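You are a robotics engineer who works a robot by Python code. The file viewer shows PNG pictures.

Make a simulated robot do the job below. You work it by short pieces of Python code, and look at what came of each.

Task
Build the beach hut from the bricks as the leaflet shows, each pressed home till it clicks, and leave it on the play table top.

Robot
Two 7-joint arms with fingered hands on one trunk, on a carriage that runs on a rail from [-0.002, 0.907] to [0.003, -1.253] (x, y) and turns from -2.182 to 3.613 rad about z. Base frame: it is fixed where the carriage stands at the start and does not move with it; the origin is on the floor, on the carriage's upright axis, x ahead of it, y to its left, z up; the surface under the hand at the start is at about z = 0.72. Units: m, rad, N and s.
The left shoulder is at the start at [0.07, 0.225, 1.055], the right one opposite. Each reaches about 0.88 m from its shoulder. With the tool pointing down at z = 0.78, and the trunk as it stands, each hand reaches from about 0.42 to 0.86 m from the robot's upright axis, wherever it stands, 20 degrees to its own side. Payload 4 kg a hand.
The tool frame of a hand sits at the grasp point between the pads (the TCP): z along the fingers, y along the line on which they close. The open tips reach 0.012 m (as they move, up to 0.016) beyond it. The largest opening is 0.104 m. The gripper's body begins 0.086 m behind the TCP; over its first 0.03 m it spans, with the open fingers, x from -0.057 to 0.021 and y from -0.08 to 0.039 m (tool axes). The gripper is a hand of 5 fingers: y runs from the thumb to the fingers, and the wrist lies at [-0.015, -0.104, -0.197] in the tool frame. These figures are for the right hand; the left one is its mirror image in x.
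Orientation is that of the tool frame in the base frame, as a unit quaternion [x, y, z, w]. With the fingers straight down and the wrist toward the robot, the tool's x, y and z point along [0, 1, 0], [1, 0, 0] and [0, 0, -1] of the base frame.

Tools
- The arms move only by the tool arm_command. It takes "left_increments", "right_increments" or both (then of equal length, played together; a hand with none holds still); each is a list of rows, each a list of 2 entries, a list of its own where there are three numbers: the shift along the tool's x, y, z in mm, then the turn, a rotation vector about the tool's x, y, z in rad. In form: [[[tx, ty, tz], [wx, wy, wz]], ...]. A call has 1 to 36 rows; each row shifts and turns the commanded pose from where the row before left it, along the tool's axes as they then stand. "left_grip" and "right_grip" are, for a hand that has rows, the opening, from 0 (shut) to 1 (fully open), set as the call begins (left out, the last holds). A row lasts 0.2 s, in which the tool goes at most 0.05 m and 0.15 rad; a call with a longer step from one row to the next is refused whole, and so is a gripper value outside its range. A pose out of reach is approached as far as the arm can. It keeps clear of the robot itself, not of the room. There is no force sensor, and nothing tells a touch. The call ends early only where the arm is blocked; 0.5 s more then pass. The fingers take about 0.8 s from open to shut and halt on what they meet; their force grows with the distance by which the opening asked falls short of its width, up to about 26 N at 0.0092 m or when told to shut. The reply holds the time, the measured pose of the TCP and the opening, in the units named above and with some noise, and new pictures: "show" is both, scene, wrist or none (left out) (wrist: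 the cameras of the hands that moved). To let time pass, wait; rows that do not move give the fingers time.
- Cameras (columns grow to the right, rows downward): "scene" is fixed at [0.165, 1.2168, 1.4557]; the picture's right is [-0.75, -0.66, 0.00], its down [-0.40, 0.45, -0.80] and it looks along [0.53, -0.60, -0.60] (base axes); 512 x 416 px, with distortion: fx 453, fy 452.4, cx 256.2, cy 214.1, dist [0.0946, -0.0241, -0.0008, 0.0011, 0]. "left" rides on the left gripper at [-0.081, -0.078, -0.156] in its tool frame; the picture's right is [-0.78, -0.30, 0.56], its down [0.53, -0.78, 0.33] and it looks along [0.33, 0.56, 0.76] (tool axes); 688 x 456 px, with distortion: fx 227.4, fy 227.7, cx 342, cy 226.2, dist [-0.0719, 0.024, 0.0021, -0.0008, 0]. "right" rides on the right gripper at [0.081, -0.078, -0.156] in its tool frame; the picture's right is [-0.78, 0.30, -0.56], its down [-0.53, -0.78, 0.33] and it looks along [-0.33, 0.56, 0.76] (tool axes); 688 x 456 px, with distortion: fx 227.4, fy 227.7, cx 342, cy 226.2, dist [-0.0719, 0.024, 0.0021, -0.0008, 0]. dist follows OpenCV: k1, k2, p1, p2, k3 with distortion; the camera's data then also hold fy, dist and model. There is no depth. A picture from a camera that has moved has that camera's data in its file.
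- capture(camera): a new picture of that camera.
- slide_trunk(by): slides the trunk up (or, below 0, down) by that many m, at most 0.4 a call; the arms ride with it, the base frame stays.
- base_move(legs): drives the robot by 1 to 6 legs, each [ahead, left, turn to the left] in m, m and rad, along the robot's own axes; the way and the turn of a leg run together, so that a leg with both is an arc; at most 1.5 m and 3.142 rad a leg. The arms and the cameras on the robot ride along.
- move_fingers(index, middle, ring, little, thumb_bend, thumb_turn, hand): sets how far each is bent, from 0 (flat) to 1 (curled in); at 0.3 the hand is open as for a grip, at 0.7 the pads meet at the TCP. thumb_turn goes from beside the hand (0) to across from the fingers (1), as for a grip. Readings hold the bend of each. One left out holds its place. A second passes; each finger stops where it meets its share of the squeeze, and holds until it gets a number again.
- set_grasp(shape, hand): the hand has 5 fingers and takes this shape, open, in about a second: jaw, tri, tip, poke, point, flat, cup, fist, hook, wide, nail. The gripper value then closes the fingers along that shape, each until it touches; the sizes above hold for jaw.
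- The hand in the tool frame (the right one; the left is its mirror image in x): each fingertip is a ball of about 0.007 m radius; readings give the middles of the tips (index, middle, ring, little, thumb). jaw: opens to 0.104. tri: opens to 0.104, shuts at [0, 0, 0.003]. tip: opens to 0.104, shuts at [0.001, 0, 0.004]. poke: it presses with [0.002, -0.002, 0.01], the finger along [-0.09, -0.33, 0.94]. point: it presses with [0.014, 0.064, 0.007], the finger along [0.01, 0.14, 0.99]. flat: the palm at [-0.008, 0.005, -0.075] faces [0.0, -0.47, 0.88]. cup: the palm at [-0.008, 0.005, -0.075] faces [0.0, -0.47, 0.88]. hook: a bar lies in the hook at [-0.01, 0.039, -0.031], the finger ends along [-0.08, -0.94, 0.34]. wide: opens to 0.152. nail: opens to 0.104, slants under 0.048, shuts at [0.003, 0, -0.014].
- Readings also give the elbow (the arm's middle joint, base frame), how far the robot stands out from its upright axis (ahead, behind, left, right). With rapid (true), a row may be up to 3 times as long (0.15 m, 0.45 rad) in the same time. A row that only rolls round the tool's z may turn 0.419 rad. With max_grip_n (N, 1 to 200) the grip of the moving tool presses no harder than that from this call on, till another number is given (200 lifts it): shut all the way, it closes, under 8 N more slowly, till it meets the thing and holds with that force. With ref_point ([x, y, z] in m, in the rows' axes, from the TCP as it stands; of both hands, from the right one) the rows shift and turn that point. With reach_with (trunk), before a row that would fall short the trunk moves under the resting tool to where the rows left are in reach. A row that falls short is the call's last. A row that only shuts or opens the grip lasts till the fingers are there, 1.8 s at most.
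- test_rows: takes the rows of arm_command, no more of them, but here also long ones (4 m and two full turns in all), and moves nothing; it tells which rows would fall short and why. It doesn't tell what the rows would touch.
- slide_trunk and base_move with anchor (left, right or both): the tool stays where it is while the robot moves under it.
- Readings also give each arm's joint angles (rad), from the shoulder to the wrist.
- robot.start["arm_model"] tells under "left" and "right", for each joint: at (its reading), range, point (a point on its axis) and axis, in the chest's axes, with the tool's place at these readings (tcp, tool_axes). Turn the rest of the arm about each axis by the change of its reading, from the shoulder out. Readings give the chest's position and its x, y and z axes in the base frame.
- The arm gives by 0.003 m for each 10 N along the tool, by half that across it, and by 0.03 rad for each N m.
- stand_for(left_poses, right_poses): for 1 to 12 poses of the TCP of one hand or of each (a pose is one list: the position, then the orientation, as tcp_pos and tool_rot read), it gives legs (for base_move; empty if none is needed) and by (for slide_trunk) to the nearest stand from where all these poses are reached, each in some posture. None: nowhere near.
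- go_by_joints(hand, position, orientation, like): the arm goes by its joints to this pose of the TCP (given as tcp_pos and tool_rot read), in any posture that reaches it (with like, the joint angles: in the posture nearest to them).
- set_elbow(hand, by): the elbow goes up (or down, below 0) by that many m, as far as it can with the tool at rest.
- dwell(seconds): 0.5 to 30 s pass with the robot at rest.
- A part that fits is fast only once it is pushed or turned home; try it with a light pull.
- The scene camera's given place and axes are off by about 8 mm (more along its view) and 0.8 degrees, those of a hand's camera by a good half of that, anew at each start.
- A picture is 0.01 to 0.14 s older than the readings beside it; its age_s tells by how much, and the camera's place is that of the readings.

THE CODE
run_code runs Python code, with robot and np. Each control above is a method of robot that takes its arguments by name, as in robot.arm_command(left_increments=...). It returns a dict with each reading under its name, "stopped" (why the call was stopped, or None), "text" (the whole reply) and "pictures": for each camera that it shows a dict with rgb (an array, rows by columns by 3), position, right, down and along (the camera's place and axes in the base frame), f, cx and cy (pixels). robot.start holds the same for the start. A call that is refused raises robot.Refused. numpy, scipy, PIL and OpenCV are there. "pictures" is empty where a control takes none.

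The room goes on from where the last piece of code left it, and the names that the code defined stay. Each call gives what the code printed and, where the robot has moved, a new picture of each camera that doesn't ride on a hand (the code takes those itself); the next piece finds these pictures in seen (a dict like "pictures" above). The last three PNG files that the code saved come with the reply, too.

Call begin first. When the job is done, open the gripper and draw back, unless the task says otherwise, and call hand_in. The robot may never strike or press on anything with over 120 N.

Request:
begin()

```text
The code runs in /workdir/runs/start0.
t: 0.0
left_tcp_pos: [0.3945, 0.4218, 0.9641]
left_tool_rot: [0.707, 0.707, 0.0, 0.0]
left_finger_gap: 0.1036
left_shape: jaw
left_bend: [0.3, 0.3, 0.3, 0.3, 0.3, 0.97]
left_fingertips: [[-0.0063, 0.0579, 0.0034], [0.0109, 0.059, 0.0046], [0.0275, 0.0607, -0.0006], [0.0424, 0.0572, -0.0193], [0.0006, -0.0589, 0.0019]]
left_joint angles: [0.075, 1.154, 0.635, 2.243, 1.307, -1.803, 0.401]
left_elbow: [0.0953, 0.5403, 0.926]
right_tcp_pos: [0.6226, -0.0402, 0.9978]
right_tool_rot: [0.707, 0.707, 0.0, -0.001]
right_finger_gap: 0.1035
right_shape: jaw
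right_bend: [0.3, 0.3, 0.3, 0.3, 0.3, 0.97]
right_fingertips: [[0.0058, 0.0577, 0.0033], [-0.0109, 0.0593, 0.0041], [-0.0279, 0.0583, 0.0], [-0.0426, 0.0574, -0.0187], [0.0002, -0.0595, 0.0015]]
right_joint angles: [1.447, 0.274, -0.962, 1.55, 0.801, -1.815, 0.939]
right_elbow: [0.3987, -0.3004, 1.0236]
trunk travel left (down, up): [-0.55, 0.39]
robot x, y, heading: [0.001, 0.002, -0.005]
stands out: [0.7, 0.228, 1.128, 1.473]
chest position: [0.0007, 0.0005, 1.0557]
chest axes: [[1.0, 0.0, 0.0], [0.0, 1.0, 0.0], [0.0, 0.0, 1.0]]
at 0 s; pictures: scene
```

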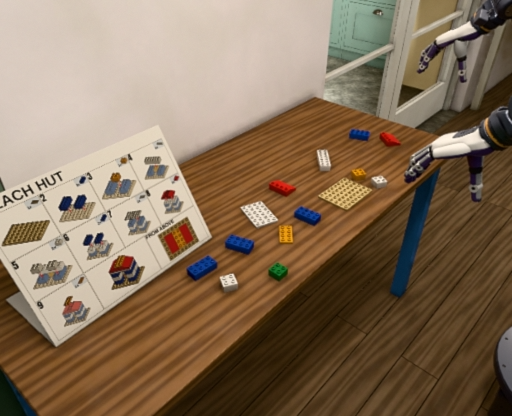

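```python
from PIL import Image
import cv2, json
print(robot.start.keys())
print(robot.start['text'])
print(json.dumps(robot.start['arm_model'],default=lambda o: o.tolist()))
def save(p,name,s=1):
    im=Image.fromarray(p['rgb'])
    if s!=1: im=im.resize((int(im.width*s),int(im.height*s)),Image.LANCZOS)
    im.save(name)
r=robot.capture(camera='scene'); save(r['pictures']['scene'],'scene.png',3)
print({k:v for k,v in r['pictures']['scene'].items() if k!='rgb'})
r=robot.capture(camera='left'); save(r['pictures']['left'],'left.png',2)
print({k:v for k,v in r['pictures']['left'].items() if k!='rgb'})
r=robot.capture(camera='right'); save(r['pictures']['right'],'right.png',2)
print({k:v for k,v in r['pictures']['right'].items() if k!='rgb'})
print(r.keys())
```

```text
dict_keys(['stopped', 'text', 't', 'left_tcp_pos', 'left_tool_rot', 'left_finger_gap', 'left_shape', 'left_bend', 'left_fingertips', 'left_joint angles', 'left_elbow', 'right_tcp_pos', 'right_tool_rot', 'right_finger_gap', 'right_shape', 'right_bend', 'right_fingertips', 'right_joint angles', 'right_elbow', 'trunk travel left (down, up)', 'robot x, y, heading', 'stands out', 'chest position', 'chest axes', 'pictures', 'arm_model'])
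t: 0.0
left_tcp_pos: [0.3945, 0.4218, 0.9641]
left_tool_rot: [0.707, 0.707, 0.0, 0.0]
left_finger_gap: 0.1036
left_shape: jaw
left_bend: [0.3, 0.3, 0.3, 0.3, 0.3, 0.97]
left_fingertips: [[-0.0063, 0.0579, 0.0034], [0.0109, 0.059, 0.0046], [0.0275, 0.0607, -0.0006], [0.0424, 0.0572, -0.0193], [0.0006, -0.0589, 0.0019]]
left_joint angles: [0.075, 1.154, 0.635, 2.243, 1.307, -1.803, 0.401]
left_elbow: [0.0953, 0.5403, 0.926]
right_tcp_pos: [0.6226, -0.0402, 0.9978]
right_tool_rot: [0.707, 0.707, 0.0, -0.001]
right_finger_gap: 0.1035
right_shape: jaw
right_bend: [0.3, 0.3, 0.3, 0.3, 0.3, 0.97]
right_fingertips: [[0.0058, 0.0577, 0.0033], [-0.0109, 0.0593, 0.0041], [-0.0279, 0.0583, 0.0], [-0.0426, 0.0574, -0.0187], [0.0002, -0.0595, 0.0015]]
right_joint angles: [1.447, 0.274, -0.962, 1.55, 0.801, -1.815, 0.939]
right_elbow: [0.3987, -0.3004, 1.0236]
trunk travel left (down, up): [-0.55, 0.39]
robot x, y, heading: [0.001, 0.002, -0.005]
stands out: [0.7, 0.228, 1.128, 1.473]
chest position: [0.0007, 0.0005, 1.0557]
chest axes: [[1.0, 0.0, 0.0], [0.0, 1.0, 0.0], [0.0, 0.0, 1.0]]
{"left": {"at": [0.07575, 1.15296, 0.63495, 2.24257, 1.30795, -1.80258, 0.40195], "range": [[-1.15192, 2.96706], [-0.40143, 2.56563], [-2.56563, 2.56563], [0.03491, 2.51327], [-2.86234, 2.86234], [-2.00713, 2.00713], [-3.00197, 3.00197]], "point": [[0.07, 0.155, 0.0], [0.07, 0.225, 0.0], [0.0731, 0.3182, -0.0413], [0.0957, 0.5406, -0.1255], [0.1647, 0.5189, -0.0504], [0.2903, 0.4361, 0.1069], [0.3234, 0.4361, 0.063]], "axis": [[0.0, -1.0, 0.0], [0.9971, 0.0, 0.0757], [-0.0307, -0.914, 0.4045], [0.6472, -0.3266, -0.6888], [-0.577, 0.3805, -0.7226], [-0.3128, -0.9203, -0.2348], [-0.6016, 0.0007, 0.7988]], "slides": [false, false, false, false, false, false, false], "tcp": [0.3947, 0.4209, -0.0904], "tool_axes":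 [[0.0004, 1.0, -0.0006], [1.0, -0.0004, -0.0002], [-0.0002, -0.0006, -1.0]]}, "right": {"at": [1.44688, 0.27367, -0.96133, 1.54915, 0.80076, -1.81584, 0.93986], "range": [[-1.15192, 2.96706], [-0.40143, 2.56563], [-2.56563, 2.56563], [0.03491, 2.51327], [-2.86234, 2.86234], [-2.00713, 2.00713], [-3.00197, 3.00197]], "point": [[0.07, -0.155, 0.0], [0.07, -0.225, 0.0], [0.1674, -0.2526, -0.0121], [0.4006, -0.3011, -0.0296], [0.4515, -0.2266, 0.0228], [0.5192, -0.0562, 0.1399], [0.5523, -0.0562, 0.096]], "axis": [[0.0, -1.0, 0.0], [-0.1236, 0.0, -0.9923], [0.9554, -0.2703, -0.119], [-0.0522, -0.5512, 0.8327], [0.3113, 0.7833, 0.538], [0.6449, -0.59, 0.4859], [0.6017, -0.0001, -0.7987]], "slides": [false, false, false, false, false, false, false], "tcp": [0.6237, -0.0412, -0.0573], "tool_axes": [[0.0001, 1.0, -0.0001], [1.0, -0.0001, -0.0002], [-0.0002, -0.0001, -1.0]]}}
{'position': array([0.165 , 1.2168, 1.4557]), 'right': array([-0.7486, -0.663 ,  0.    ]), 'down': array([-0.3982,  0.4497, -0.7995]), 'along': array([ 0.5301, -0.5985, -0.6006]), 'f': 453.0, 'cx': 256.2, 'cy': 214.1, 'fy': 452.4, 'dist': array([ 0.0946, -0.0241, -0.0008,  0.0011,  0.    ]), 'model': 'radial', 'age_s': 0.04}
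{'position': array([0.3174, 0.3404, 1.1206]), 'right': array([-0.2958, -0.777 , -0.5556]), 'down': array([-0.7773,  0.5339, -0.3329]), 'along': array([ 0.5553,  0.3334, -0.7619]), 'f': 227.4, 'cx': 342.0, 'cy': 226.2, 'fy': 227.7, 'dist': array([-0.0719,  0.024 ,  0.0021, -0.0008,  0.    ]), 'model': 'radial', 'age_s': 0.018}
{'position': array([0.5466, 0.041 , 1.1538]), 'right': array([ 0.2955, -0.7756,  0.5577]), 'down': array([-0.777 , -0.5348, -0.3321]), 'along': array([ 0.5559, -0.3351, -0.7607]), 'f': 227.4, 'cx': 342.0, 'cy': 226.2, 'fy': 227.7, 'dist': array([-0.0719,  0.024 ,  0.0021, -0.0008,  0.    ]), 'model': 'radial', 'age_s': 0.041}
dict_keys(['stopped', 'text', 'taken', 'pictures'])
at 0 s; pictures: scene.png, left.png, right.png
```

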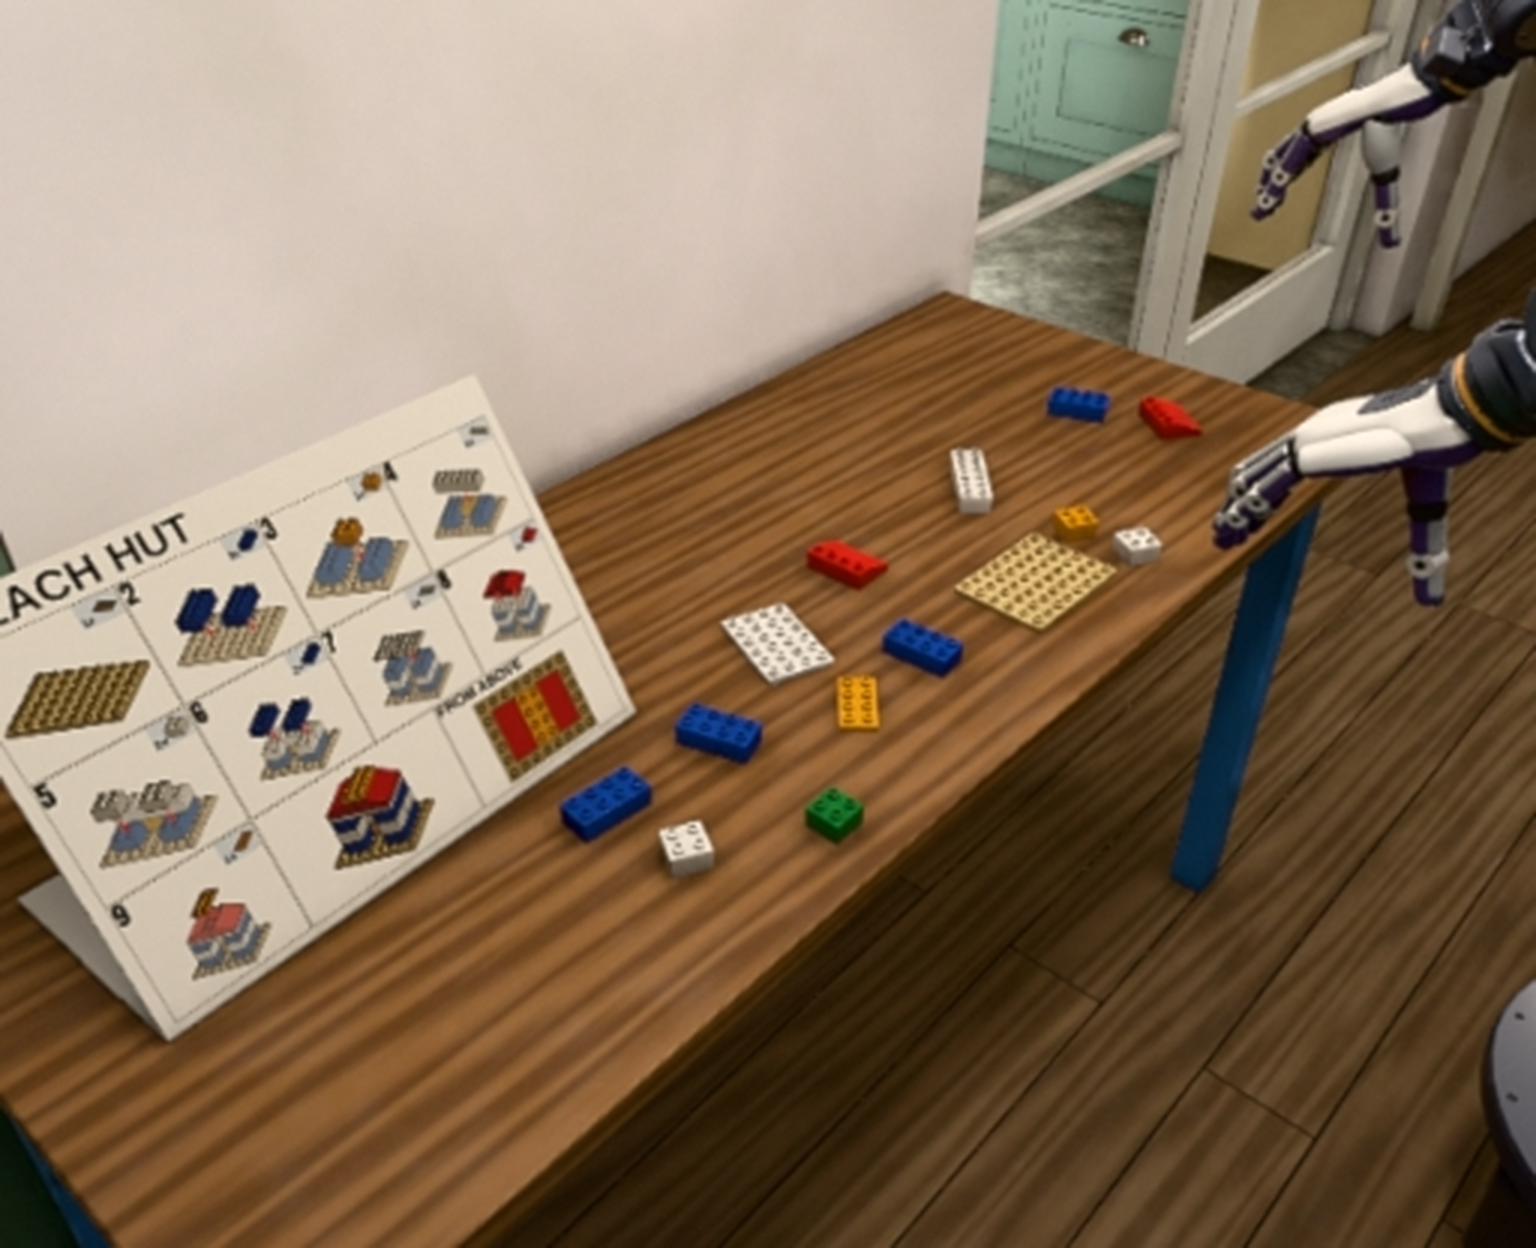

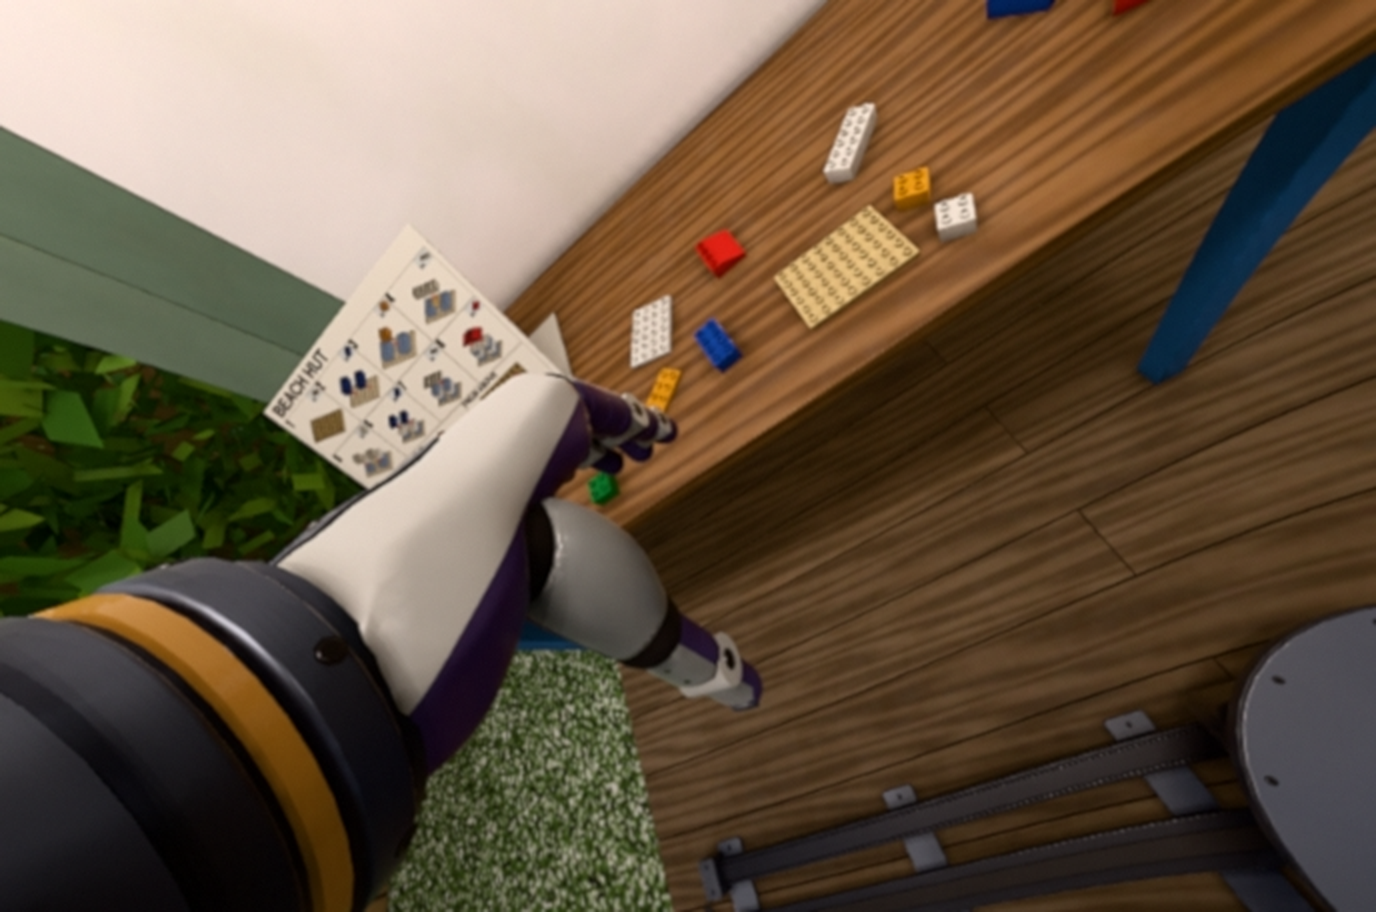

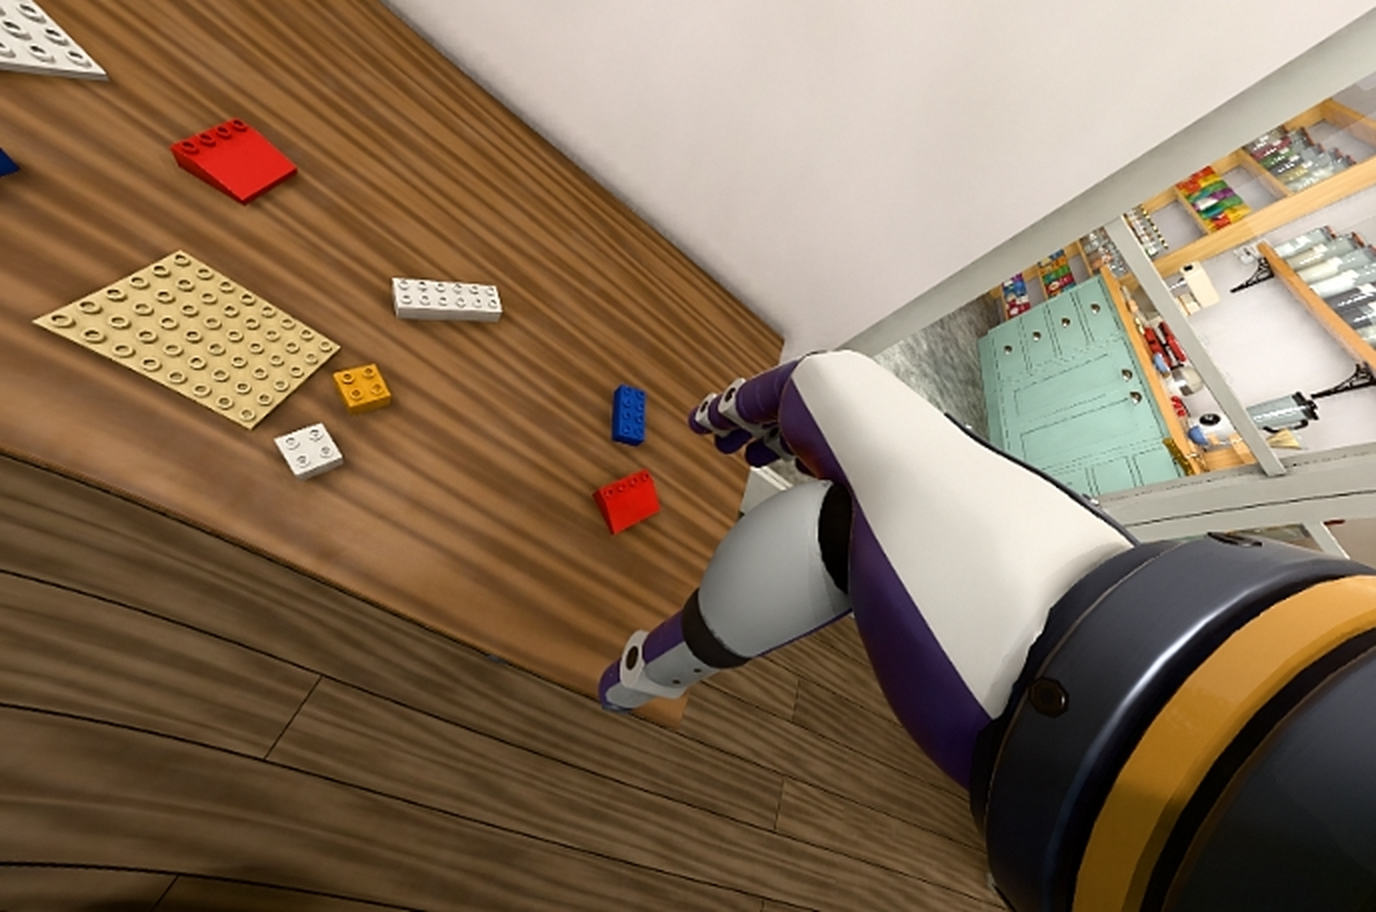

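```python
from scipy.spatial.transform import Rotation as Rot
import time
np.set_printoptions(precision=4,suppress=True,linewidth=150)
def Kd(p):
    return np.array([[p['f'],0,p['cx']],[0,p.get('fy',p['f']),p['cy']],[0,0,1.]]),np.array(p['dist'],float)
def camR(p):
    M=np.stack([p['right'],p['down'],p['along']],1).astype(float)
    U,S,Vt=np.linalg.svd(M); return U@Vt
def ray(p,uv):
    K,d=Kd(p); uv=np.array(uv,float).reshape(-1,1,2)
    n=cv2.undistortPointsIter(uv,K,d,None,None,(cv2.TERM_CRITERIA_COUNT|cv2.TERM_CRITERIA_EPS,50,1e-9)).reshape(-1,2)
    v=np.c_[n,np.ones(len(n))]@camR(p).T
    return v
def onz(p,uv,z):
    v=ray(p,uv); o=np.array(p['position']); t=(z-o[2])/v[:,2]
    return o+v*t[:,None]
def proj(p,X):
    K,d=Kd(p); X=np.array(X,float).reshape(-1,3)
    c=(X-p['position'])@camR(p)
    x=c[:,0]/c[:,2]; y=c[:,1]/c[:,2]; r2=x*x+y*y
    f=1+d[0]*r2+d[1]*r2*r2+d[4]*r2**3
    xd=x*f+2*d[2]*x*y+d[3]*(r2+2*x*x); yd=y*f+d[2]*(r2+2*y*y)+2*d[3]*x*y
    return np.c_[K[0,0]*xd+K[0,2],K[1,1]*yd+K[1,2]]
S0=robot.capture(camera='scene')['pictures']['scene']
R0=robot.capture(camera='right')['pictures']['right']
L0=robot.capture(camera='left')['pictures']['left']
pts={'blueA':(606,798),'white22A':(686,842),'green':(835,808),'blueB':(718,726),'yplate':(857,700),'wplate':(777,640),'blueC':(922,640),'redA':(846,560),'base':(1035,580),'or22':(1075,518),'white22B':(1137,540),'w26':(970,476),'blueD':(1078,400),'redB':(1168,414),
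'leafBL':(170,1038),'leafBR':(634,712),'tabFar':(946,291),'tabNearR':(1320,410),'tabedge':(470,1245),'leafback':(20,902)}
for k,v in pts.items(): print(k,onz(S0,(np.array(v)+.5)/3-.5,0.73))
for k,v in {'base0':(34,321),'base1':(180,250),'base2':(341,347),'base3':(251,429),'w26':(446,295),'blueD':(629,411),'redB':(627,498),'or':(361,382),'w':(308,446)}.items(): print(k,onz(R0,(np.array(v)+.5)/2-.5,0.725))
```

```text
blueA [[0.7681 0.726  0.73  ]]
white22A [[0.6888 0.7191 0.73  ]]
green [[0.6289 0.6177 0.73  ]]
blueB [[0.7621 0.6066 0.73  ]]
yplate [[0.6976 0.5045 0.73  ]]
wplate [[0.8038 0.4856 0.73  ]]
blueC [[0.7071 0.4    0.73  ]]
redA [[0.8392 0.3441 0.73  ]]
base [[0.684  0.2532 0.73  ]]
or22 [[0.7147 0.1326 0.73  ]]
white22B [[0.6477 0.1286 0.73  ]]
w26 [[0.8424 0.1321 0.73  ]]
blueD [[ 0.8494 -0.0929  0.73  ]]
redB [[ 0.7548 -0.1281  0.73  ]]
leafBL [[0.8134 1.0555 0.73  ]]
leafBR [[0.8268 0.6399 0.73  ]]
tabFar [[ 1.1506 -0.2526  0.73  ]]
tabNearR [[ 0.6318 -0.2447  0.73  ]]
tabedge [[0.5621 1.0183 0.73  ]]
leafback [[0.9965 1.0633 0.73  ]]
base0 [[0.649  0.3235 0.725 ]]
base1 [[0.744  0.3232 0.725 ]]
base2 [[0.7435 0.1956 0.725 ]]
base3 [[0.6474 0.1963 0.725 ]]
w26 [[0.8534 0.1654 0.725 ]]
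blueD [[ 0.8643 -0.0616  0.725 ]]
redB [[ 0.7657 -0.1029  0.725 ]]
or [[0.7251 0.1645 0.725 ]]
w [[0.656  0.1596 0.725 ]]
at 0 s; pictures: none, as the robot has not moved
```

```python
ST={}
def upd(r):
    for k,v in r.items():
        if k not in('pictures','text'): ST[k]=v
    return r
upd(robot.start)
def pose(h):
    return np.array(ST[h+'_tcp_pos'],float),Rot.from_quat(ST[h+'_tool_rot']).as_matrix()
Rdown=np.array([[0,1,0],[1,0,0],[0,0,-1.]]).T
def Rz(a): return Rot.from_euler('z',a,degrees=True).as_matrix()
def Ry(a): return Rot.from_euler('y',a,degrees=True).as_matrix()
def Rx(a): return Rot.from_euler('x',a,degrees=True).as_matrix()
def mkrows(p0,R0,p1,R1,step=0.03,astep=0.12,n=None):
    rv=Rot.from_matrix(R0.T@R1).as_rotvec(); d=np.array(p1)-p0
    if n is None: n=max(1,int(np.ceil(np.linalg.norm(d)/step-1e-9)),int(np.ceil(np.linalg.norm(rv)/astep-1e-9)))
    rows=[];Rc=R0.copy(); dR=Rot.from_rotvec(rv/n).as_matrix()
    for i in range(n):
        rows.append([(Rc.T@d/n*1000).tolist(),(rv/n).tolist()]); Rc=Rc@dR
    return rows
r=upd(robot.base_move(legs=[[0,0.8,0]]))
print(r['text'])
R1=robot.capture(camera='right')['pictures']['right']; save(R1,'right.png',2)
```

```text
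t: 4.2
left_tcp_pos: [0.3932, 1.2244, 0.9637]
left_tool_rot: [0.707, 0.707, -0.001, 0.0]
left_finger_gap: 0.1036
left_shape: jaw
left_bend: [0.3, 0.3, 0.3, 0.3, 0.3, 0.97]
left_fingertips: [[-0.0063, 0.0579, 0.0034], [0.0109, 0.059, 0.0046], [0.0275, 0.0607, -0.0006], [0.0424, 0.0572, -0.0193], [0.0006, -0.0589, 0.0019]]
left_joint angles: [0.075, 1.152, 0.635, 2.243, 1.309, -1.803, 0.401]
left_elbow: [0.0926, 1.3442, 0.9264]
right_tcp_pos: [0.6215, 0.7627, 0.9973]
right_tool_rot: [0.707, 0.707, -0.001, 0.0]
right_finger_gap: 0.1035
right_shape: jaw
right_bend: [0.3, 0.3, 0.3, 0.3, 0.3, 0.97]
right_fingertips: [[0.0058, 0.0577, 0.0033], [-0.0109, 0.0593, 0.0041], [-0.0279, 0.0583, 0.0], [-0.0426, 0.0574, -0.0187], [0.0002, -0.0595, 0.0015]]
right_joint angles: [1.447, 0.274, -0.962, 1.548, 0.801, -1.817, 0.939]
right_elbow: [0.3987, 0.5051, 1.024]
trunk travel left (down, up): [-0.55, 0.39]
robot x, y, heading: [-0.0026, 0.805, 0.001]
stands out: [0.7, 0.228, 0.615, 2.276]
chest position: [-0.0003, 0.804, 1.0551]
chest axes: [[1.0, 0.0008, -0.0004], [-0.0008, 1.0, -0.0005], [0.0004, 0.0005, 1.0]]
at 4 s; pictures: scene, right.png
```

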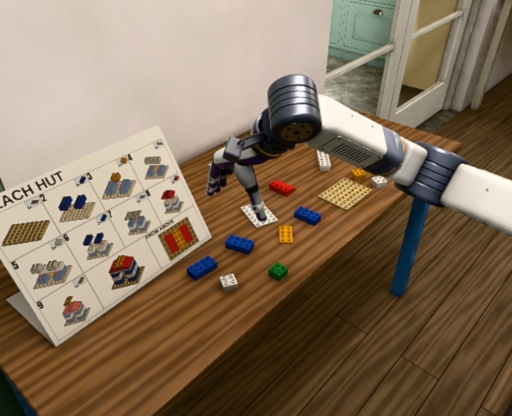

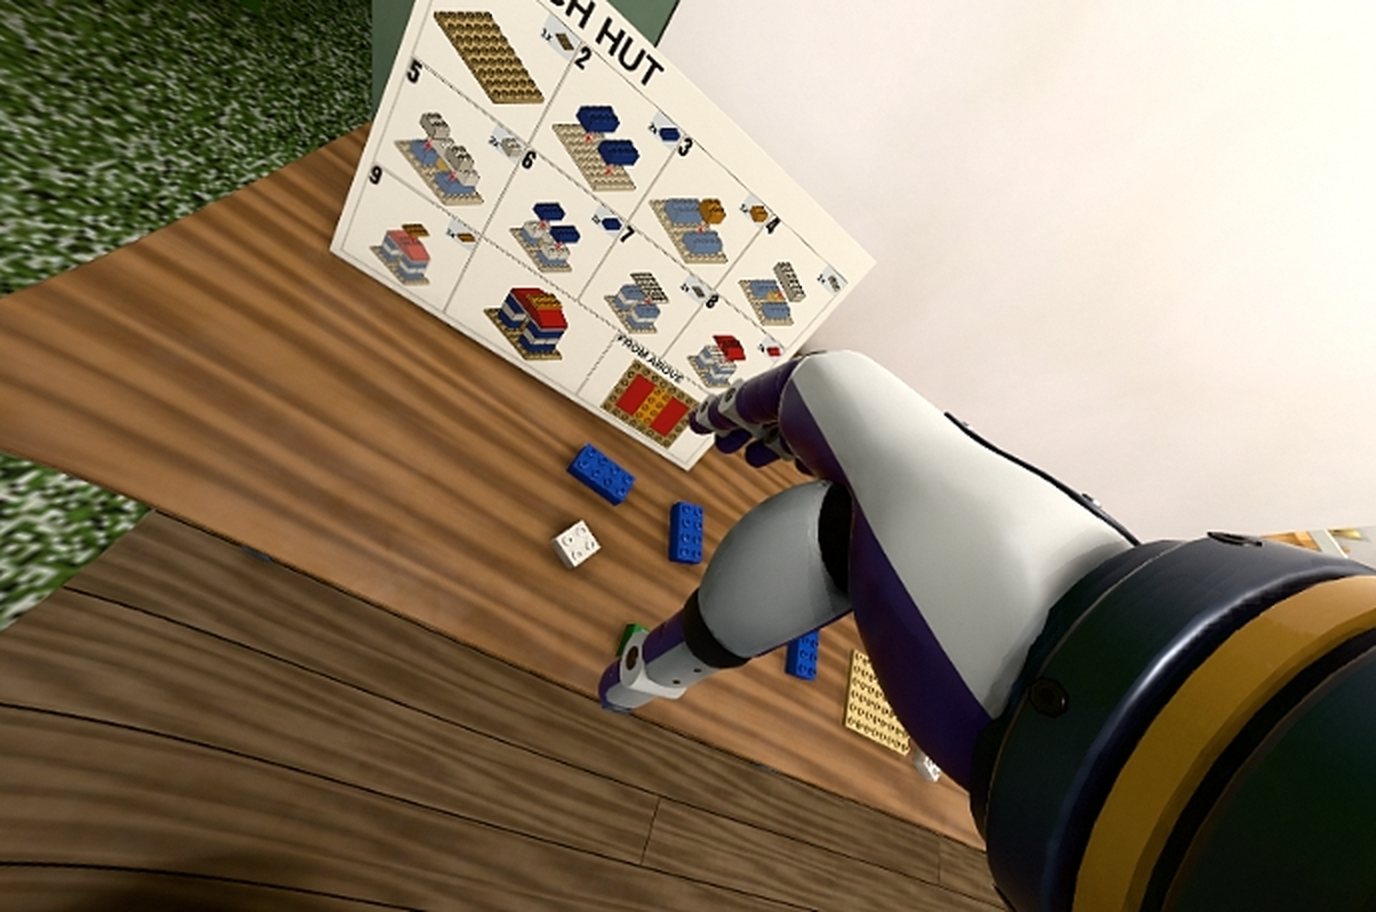

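```python
def tri(obs):
    A=np.zeros((3,3));b=np.zeros(3)
    for p,uv in obs:
        v=ray(p,uv)[0]; v/=np.linalg.norm(v); M=np.eye(3)-np.outer(v,v); A+=M; b+=M@p['position']
    X=np.linalg.solve(A,b)
    return X,[ (proj(p,X)[0]-uv).round(1) for p,uv in obs]
u=lambda x,y,s:(np.array([x,y])+.5)/s-.5
print('BL',tri([(S0,u(170,1038,3)),(R1,u(331,250,2))]))
print('BR',tri([(S0,u(634,712,3)),(R1,u(689,470,2))]))
print('TR',tri([(S0,u(474,376,3)),(R1,u(876,262,2)),(L0,u(409,225,2))]))
print('TR',tri([(R1,u(876,262,2)),(L0,u(409,225,2))]))
print('base',tri([(R0,u(34,321,2)),(L0,u(812,326,2))]),tri([(R0,u(180,250,2)),(L0,u(775,277,2))]),tri([(R0,u(341,347,2)),(L0,u(871,206,2))]),tri([(R0,u(251,429,2)),(L0,u(919,252,2))]))
print(onz(R1,u(331,250,2),.72),onz(R1,u(689,470,2),.72))
```

```text
BL (array([0.806 , 1.058 , 0.7404]), [array([-0.6, -0.5]), array([-0.2,  0.8])])
BR (array([0.8244, 0.6482, 0.7385]), [array([-2. , -0.6]), array([0.1, 2.2])])
TR (array([0.9752, 0.6526, 0.9884]), [array([-2.7,  0.8]), array([0.4, 4.2]), array([-1.8, -1.1])])
TR (array([0.9855, 0.656 , 0.9855]), [array([-1.7,  1.2]), array([-1.1, -1.2])])
base (array([0.6483, 0.3225, 0.7258]), [array([0.2, 0.5]), array([-0.3, -0.1])]) (array([0.7437, 0.3228, 0.7251]), [array([0.1, 0.2]), array([-0.1, -0.1])]) (array([0.7434, 0.1956, 0.7231]), [array([0.1, 0.6]), array([-0.5, -0.1])]) (array([0.6482, 0.1974, 0.7222]), [array([-0. , -0.1]), array([0.1, 0. ])])
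[[0.8206 1.0693 0.72  ]] [[0.8422 0.6416 0.72  ]]
at 4 s; pictures: none, as the robot has not moved
```

```python
CMD={'left':pose('left'),'right':pose('right')}
CMD['left']=(CMD['left'][0],Rdown.copy()); CMD['right']=(CMD['right'][0],Rdown.copy())
def go(h,p,R=None,grip=None,step=0.03,astep=0.12,n=None,frm=None,**kw):
    p0,R0=CMD[h] if frm is None else frm
    if R is None: R=R0
    p=np.array(p,float)
    rows=mkrows(p0,R0,p,R,step,astep,n)
    for i in range(0,len(rows),36):
        a={h+'_increments':rows[i:i+36]}
        if grip is not None: a[h+'_grip']=grip
        r=upd(robot.arm_command(**a,**kw))
        if r['stopped']:
            print('STOPPED',r['stopped']); print(r['text']); CMD[h]=pose(h); return r
    CMD[h]=(p,R.copy())
    return r
def err(h):
    p,R=pose(h); return (p-CMD[h][0])*1000, np.degrees(Rot.from_matrix(R@CMD[h][1].T).as_rotvec())
def test(h,p,R):
    p0,R0=CMD[h]
    r=robot.test_rows(**{h+'_increments':mkrows(p0,R0,p,R,0.05,0.15)})
    return r['text']
def cap(c,name=None,s=2):
    p=robot.capture(camera=c)['pictures'][c]
    if name: save(p,name,s)
    return p
print(test('right',[0.73,0.76,0.85],Rz(-10)@Ry(-15)@Rdown))
```

```text
every row is in reach
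right fingertips at the last pose, as now bent (base frame): [[0.787, 0.756, 0.863], [0.785, 0.739, 0.862], [0.782, 0.722, 0.866], [0.772, 0.709, 0.884], [0.675, 0.77, 0.833]]
at 4 s; pictures: scene
```

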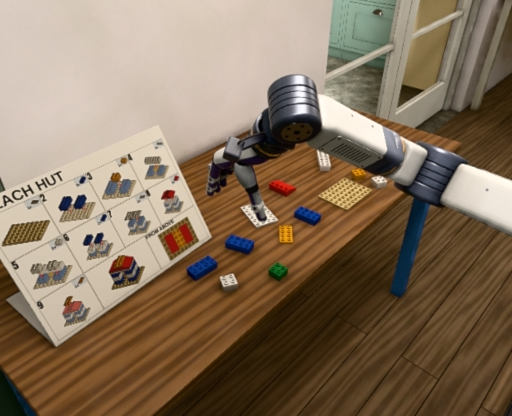

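```python
def orth(M):
    U,S,Vt=np.linalg.svd(M); return U@Vt
CAMT={'right':(np.array([0.081,-0.078,-0.156]),orth(np.array([[-0.7756,0.2955,-0.5577],[-0.5348,-0.777,0.3321],[-0.3351,0.5559,0.7607]]).T)),
      'left':(np.array([-0.081,-0.078,-0.156]),orth(np.array([[-0.777,-0.2958,0.5556],[0.5339,-0.7773,0.3329],[0.3334,0.5553,0.7619]]).T))}
def vcam(h,p,R):
    t,Rc=CAMT[h]; M=R@Rc
    d=dict(R0); d.update(position=np.array(p)+R@t,right=M[:,0],down=M[:,1],along=M[:,2]); return d
LBL=np.array([0.8206,1.0693,0.72]);LBR=np.array([0.84,0.645,0.72]);LTR=np.array([0.985,0.654,0.986])
ex=(LBR-LBL); ey=LTR-LBR; nrm=np.cross(ex,ey); nrm/=np.linalg.norm(nrm); print(nrm,np.linalg.norm(ex),np.linalg.norm(ey))
handpts=np.array([[x,y,z] for x in(-.058,.024) for y in(-.068,.074) for z in(-.129,.011)]+[[.081,-.078,-.156]])
from scipy.optimize import differential_evolution
def bestview(a0,a1,b0,b1):
    T=np.array([LBL+ex*a+ey*b for a in(a0,a1) for b in (b0,b1)])
    def f(x):
        R=Rz(x[3])@Ry(x[4])@Rx(x[5])@Rdown; c=vcam('right',x[:3],R)
        H=handpts@R.T+x[:3]
        pen=np.maximum(0,0.035-((H-LBL)@nrm).min())+np.maximum(0,0.79-H[:,2].min())
        if ((T-c['position'])@c['along']).min()<0.03: return 1e3
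        uv=proj(c,T)
        pen2=np.maximum(0,15-uv).sum()+np.maximum(0,uv[:,1]-440).sum()+np.maximum(0,np.minimum(uv[:,0]-300,uv[:,1]-165)).sum()+np.maximum(0,uv[:,0]-670).sum()
        sv=[]
        for t in T:
            J=np.stack([proj(c,t+ex/np.linalg.norm(ex)*.001)[0]-proj(c,t)[0],proj(c,t+ey/np.linalg.norm(ey)*.001)[0]-proj(c,t)[0]])
            sv.append(np.linalg.svd(J)[1][-1])
        return -min(sv)+pen*100+pen2*.05
    o=differential_evolution(f,[(.6,.85),(.55,1.05),(.8,1.1),(-50,20),(-45,10),(-25,25)],seed=0,maxiter=40,popsize=10,tol=1e-3,polish=False)
    return o.x,o.fun
V1=bestview(0.25,0.75,0.3,0.85);print(V1)
V2=bestview(0.5,1,0.3,0.85);print(V2)
V3=bestview(0.35,1,0.02,0.32);print(V3)
```

```text
[-0.8767 -0.0401  0.4793] 0.424743275402919 0.30308744612735117
(array([  0.8418,   0.6619,   0.9241,   6.0744, -26.8904,   4.2945]), np.float64(-0.8368520910904588))
(array([  0.8235,   0.5892,   0.8716, -15.0479, -27.4939,  20.1852]), np.float64(-0.8463303611250504))
(array([  0.8162,   0.6119,   0.8561,  19.9406, -34.9054,  -4.3257]), np.float64(-0.846441330060682))
at 4 s; pictures: none, as the robot has not moved
```

```python
def rectify(p,O,ea,eb,w,h,ppm):
    a=(np.arange(int(w*ppm))+.5)/ppm; b=(np.arange(int(h*ppm))+.5)/ppm
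    A,B=np.meshgrid(a,b); X=O+A[...,None]*ea+B[...,None]*eb
    uv=proj(p,X.reshape(-1,3)).reshape(A.shape+(2,)).astype(np.float32)
    return cv2.remap(p['rgb'],uv[...,0],uv[...,1],cv2.INTER_CUBIC)
exu=ex/np.linalg.norm(ex); eyu=np.cross(nrm,exu)
P=[0.80,0.70,0.90];R=Rz(0)@Ry(-27)@Rx(5)@Rdown
t=test('right',P,R);print(t)
if t.startswith('every'):
    r=go('right',P,R); print(err('right'))
    Lf1=cap('right','right.png')
    Image.fromarray(rectify(Lf1,LBL+eyu*.31,exu,-eyu,.43,.32,3600)).save('rect.png')
```

```text
every row is in reach
right fingertips at the last pose, as now bent (base frame): [[0.853, 0.706, 0.925], [0.855, 0.689, 0.923], [0.854, 0.672, 0.925], [0.844, 0.656, 0.94], [0.749, 0.7, 0.872]]
(array([ 0.7, -0.2,  1.1]), array([-0.1728,  0.1622,  0.015 ]))
at 6 s; pictures: scene, right.png, rect.png
```

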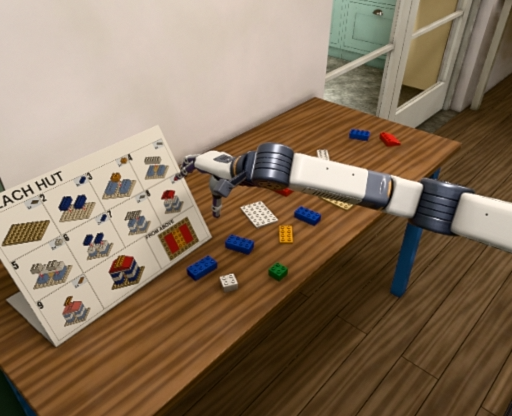

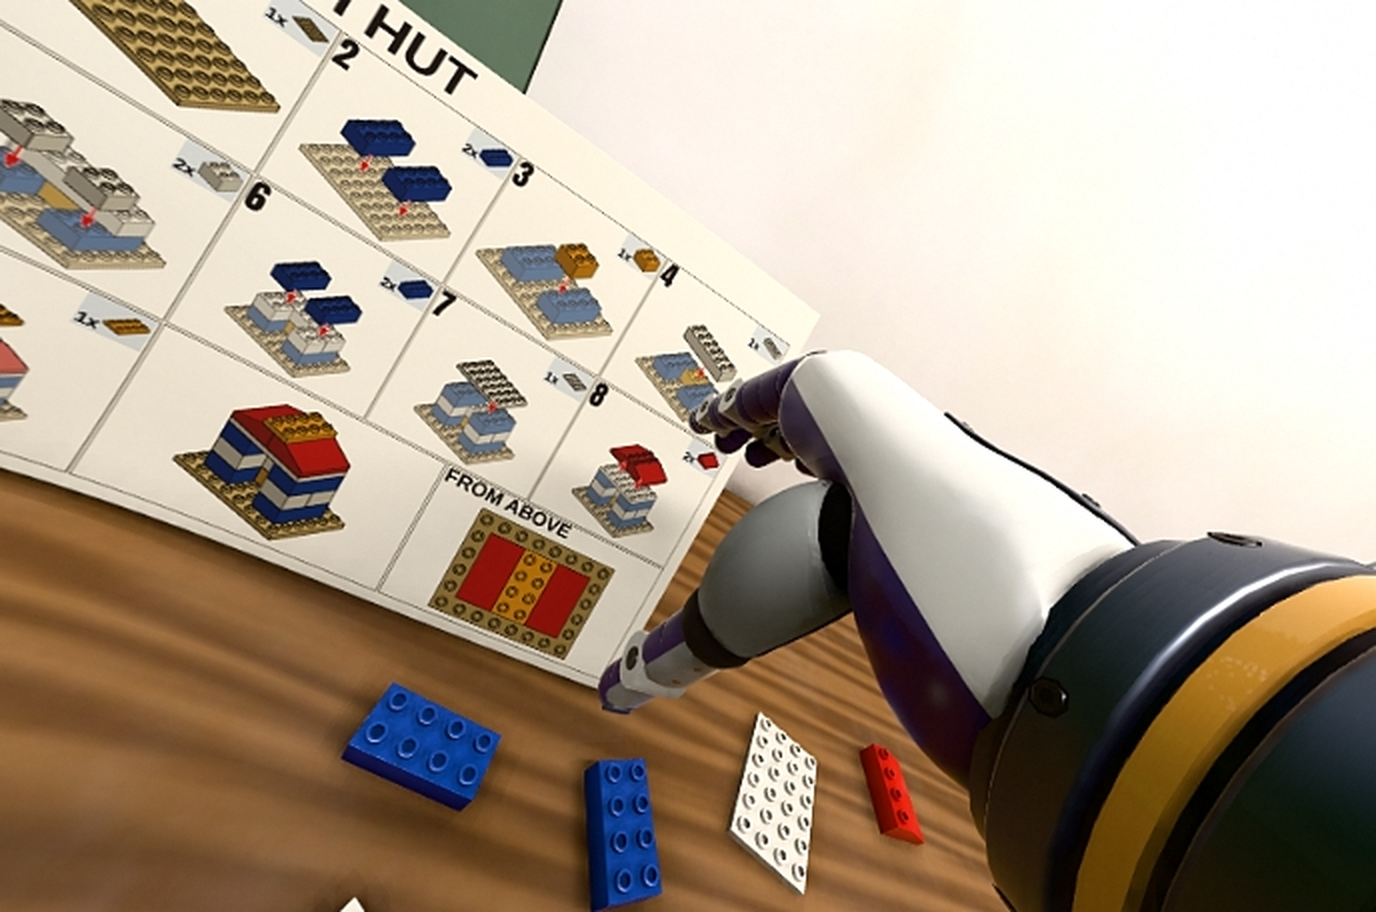

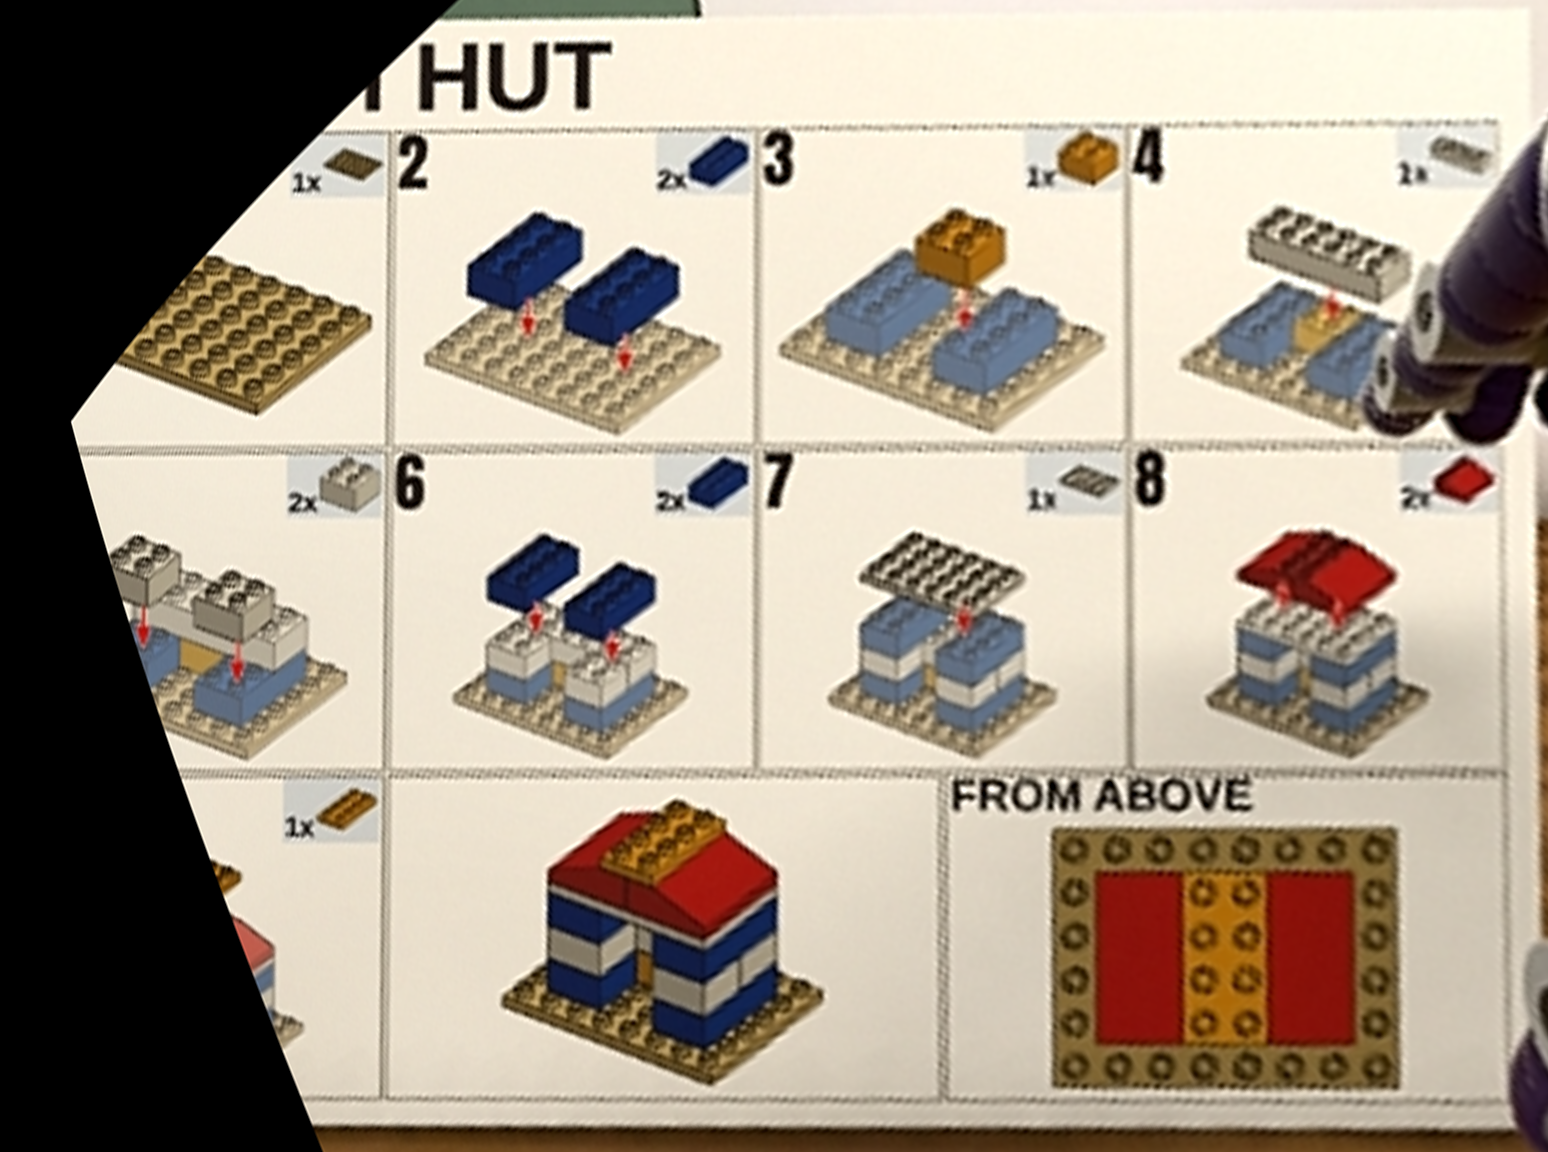

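```python
P=[0.80,0.60,0.90]
t=test('right',P,R);print(t)
go('right',P,R); Lf2=cap('right')
Image.fromarray(rectify(Lf2,LBL+eyu*.28+exu*.2,exu,-eyu,.23,.19,5500)).save('rect.png')
P=[0.79,0.87,0.90]
t=test('right',P,R);print(t)
if t.startswith('every'):
    go('right',P,R); Lf3=cap('right')
    Image.fromarray(rectify(Lf3,LBL+eyu*.31,exu,-eyu,.23,.32,4000)).save('rect2.png')
```

```text
every row is in reach
right fingertips at the last pose, as now bent (base frame): [[0.853, 0.606, 0.925], [0.855, 0.59, 0.923], [0.854, 0.572, 0.925], [0.844, 0.556, 0.94], [0.749, 0.6, 0.872]]
every row is in reach
right fingertips at the last pose, as now bent (base frame): [[0.843, 0.876, 0.924], [0.845, 0.86, 0.922], [0.844, 0.842, 0.925], [0.834, 0.826, 0.939], [0.738, 0.87, 0.871]]
at 10 s; pictures: scene, rect.png, rect2.png
```

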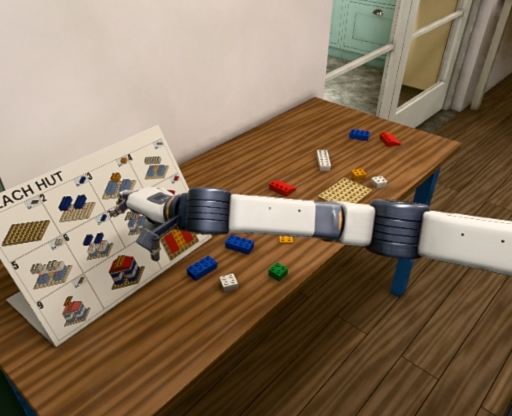

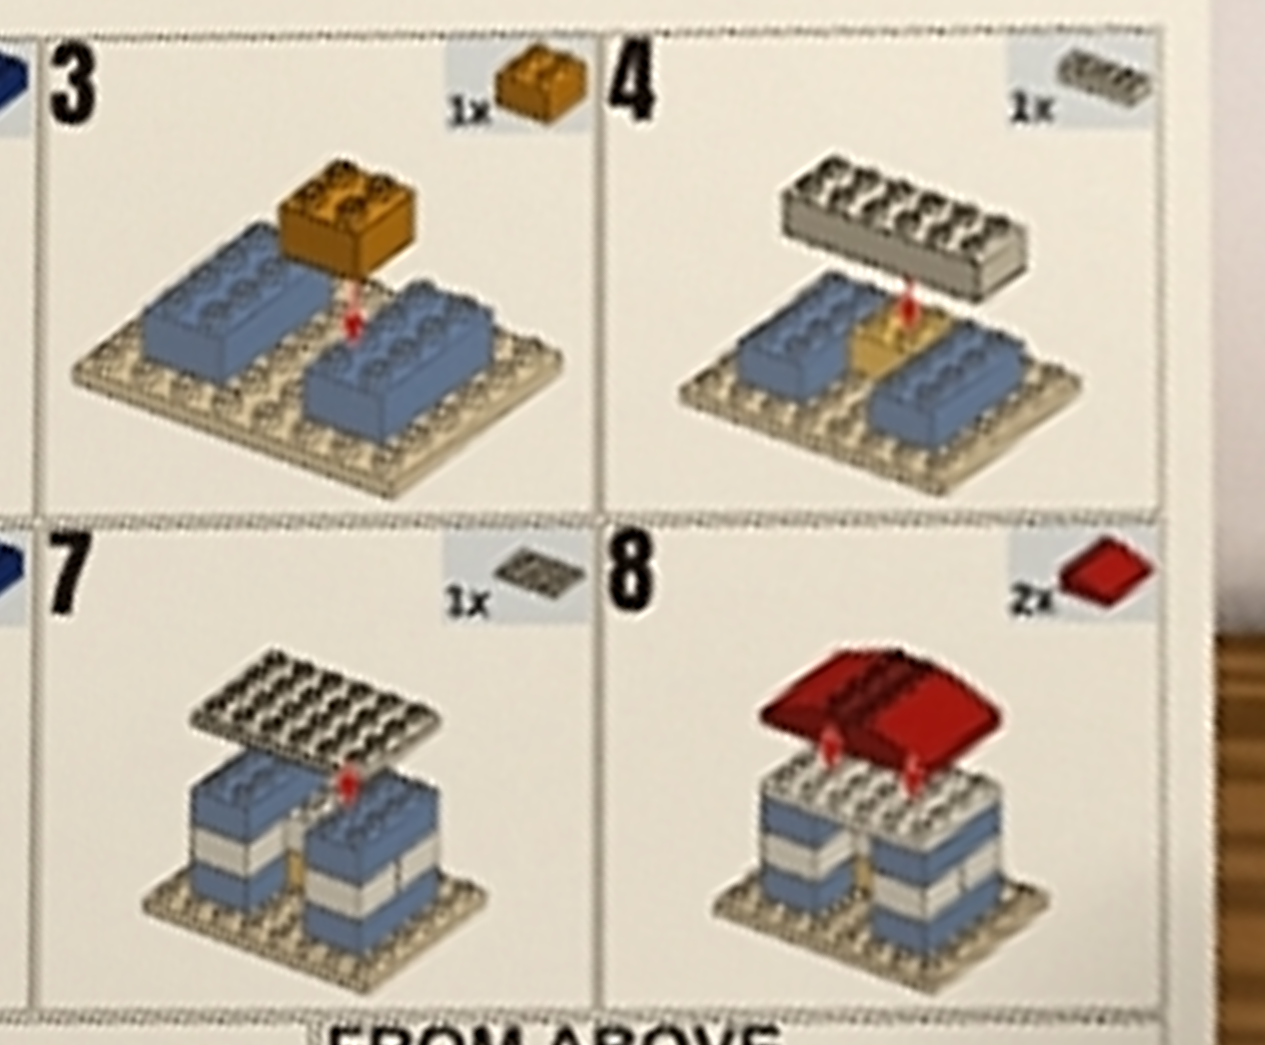

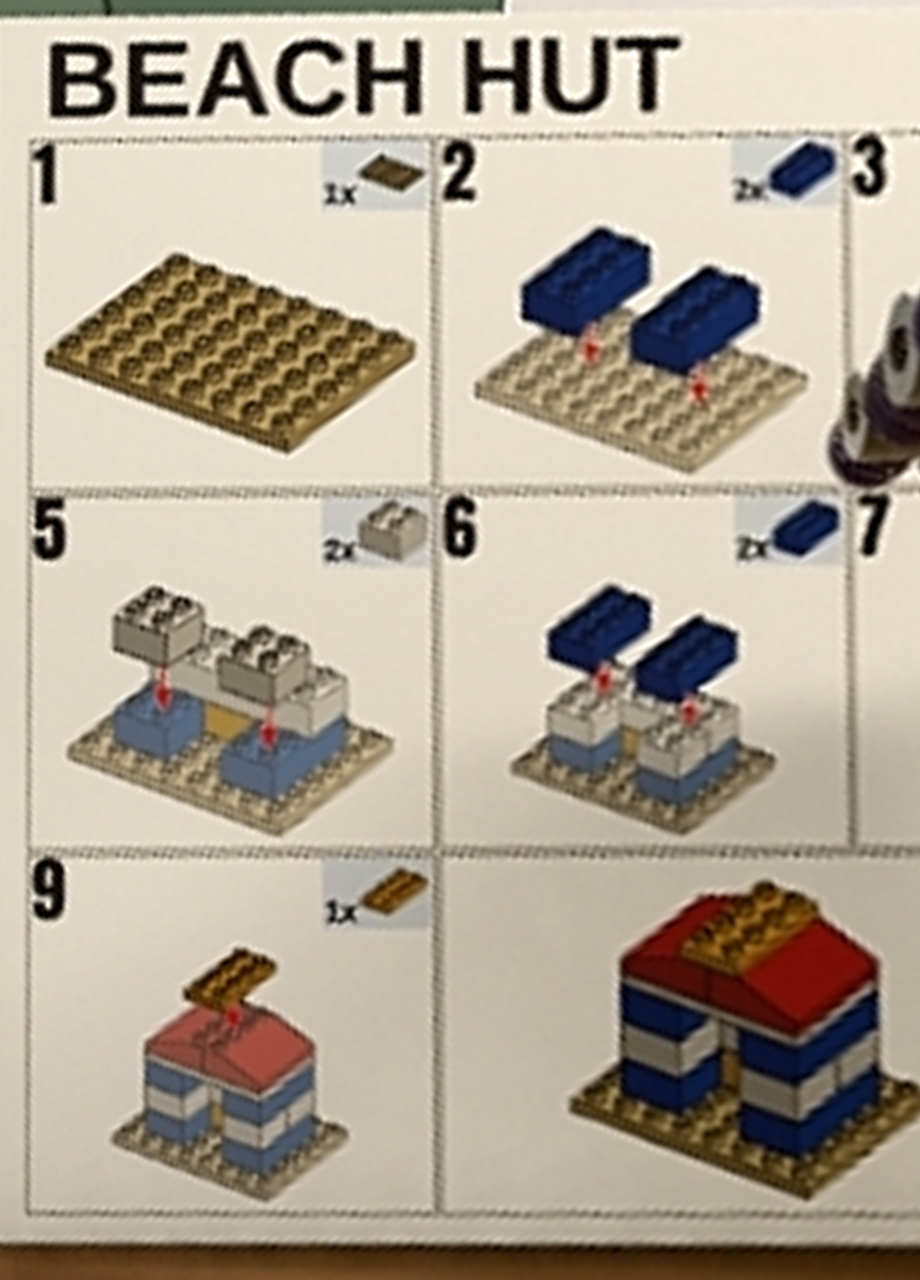

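```python
import os; print(os.cpu_count())
go('right',[0.66,0.70,0.92],Rdown)
def base(dy,dth=0):
    th=ST['robot x, y, heading'][2]
    r=upd(robot.base_move(legs=[[dy*np.sin(th),dy*np.cos(th),dth]]))
    if r['stopped']: print('STOPPED',r['stopped'])
    for h in CMD: CMD[h]=pose(h)
    return r
go('right',[0.68,0.62,0.83],Rdown)
A1=cap('right','a1.png')
go('right',[0.68,0.62,0.90],Rdown)
base(-0.35)
go('right',[0.70,0.40,0.82],Rdown)
A2=cap('right','a2.png')
go('right',[0.70,0.20,0.80],Rdown)
A3=cap('right','a3.png')
print(err('right'),ST['right_tcp_pos'],ST['right_tool_rot'],ST['right_joint angles'])
```

```text
2
(array([-0.2, -2.1, -1.8]), array([0.    , 0.    , 0.1621])) [0.6998, 0.1979, 0.7982] [0.706, 0.708, 0.0, 0.0] [1.051, 0.654, -0.887, 1.398, 0.764, -1.257, 0.552]
at 21 s; pictures: scene, a1.png, a2.png, a3.png
```

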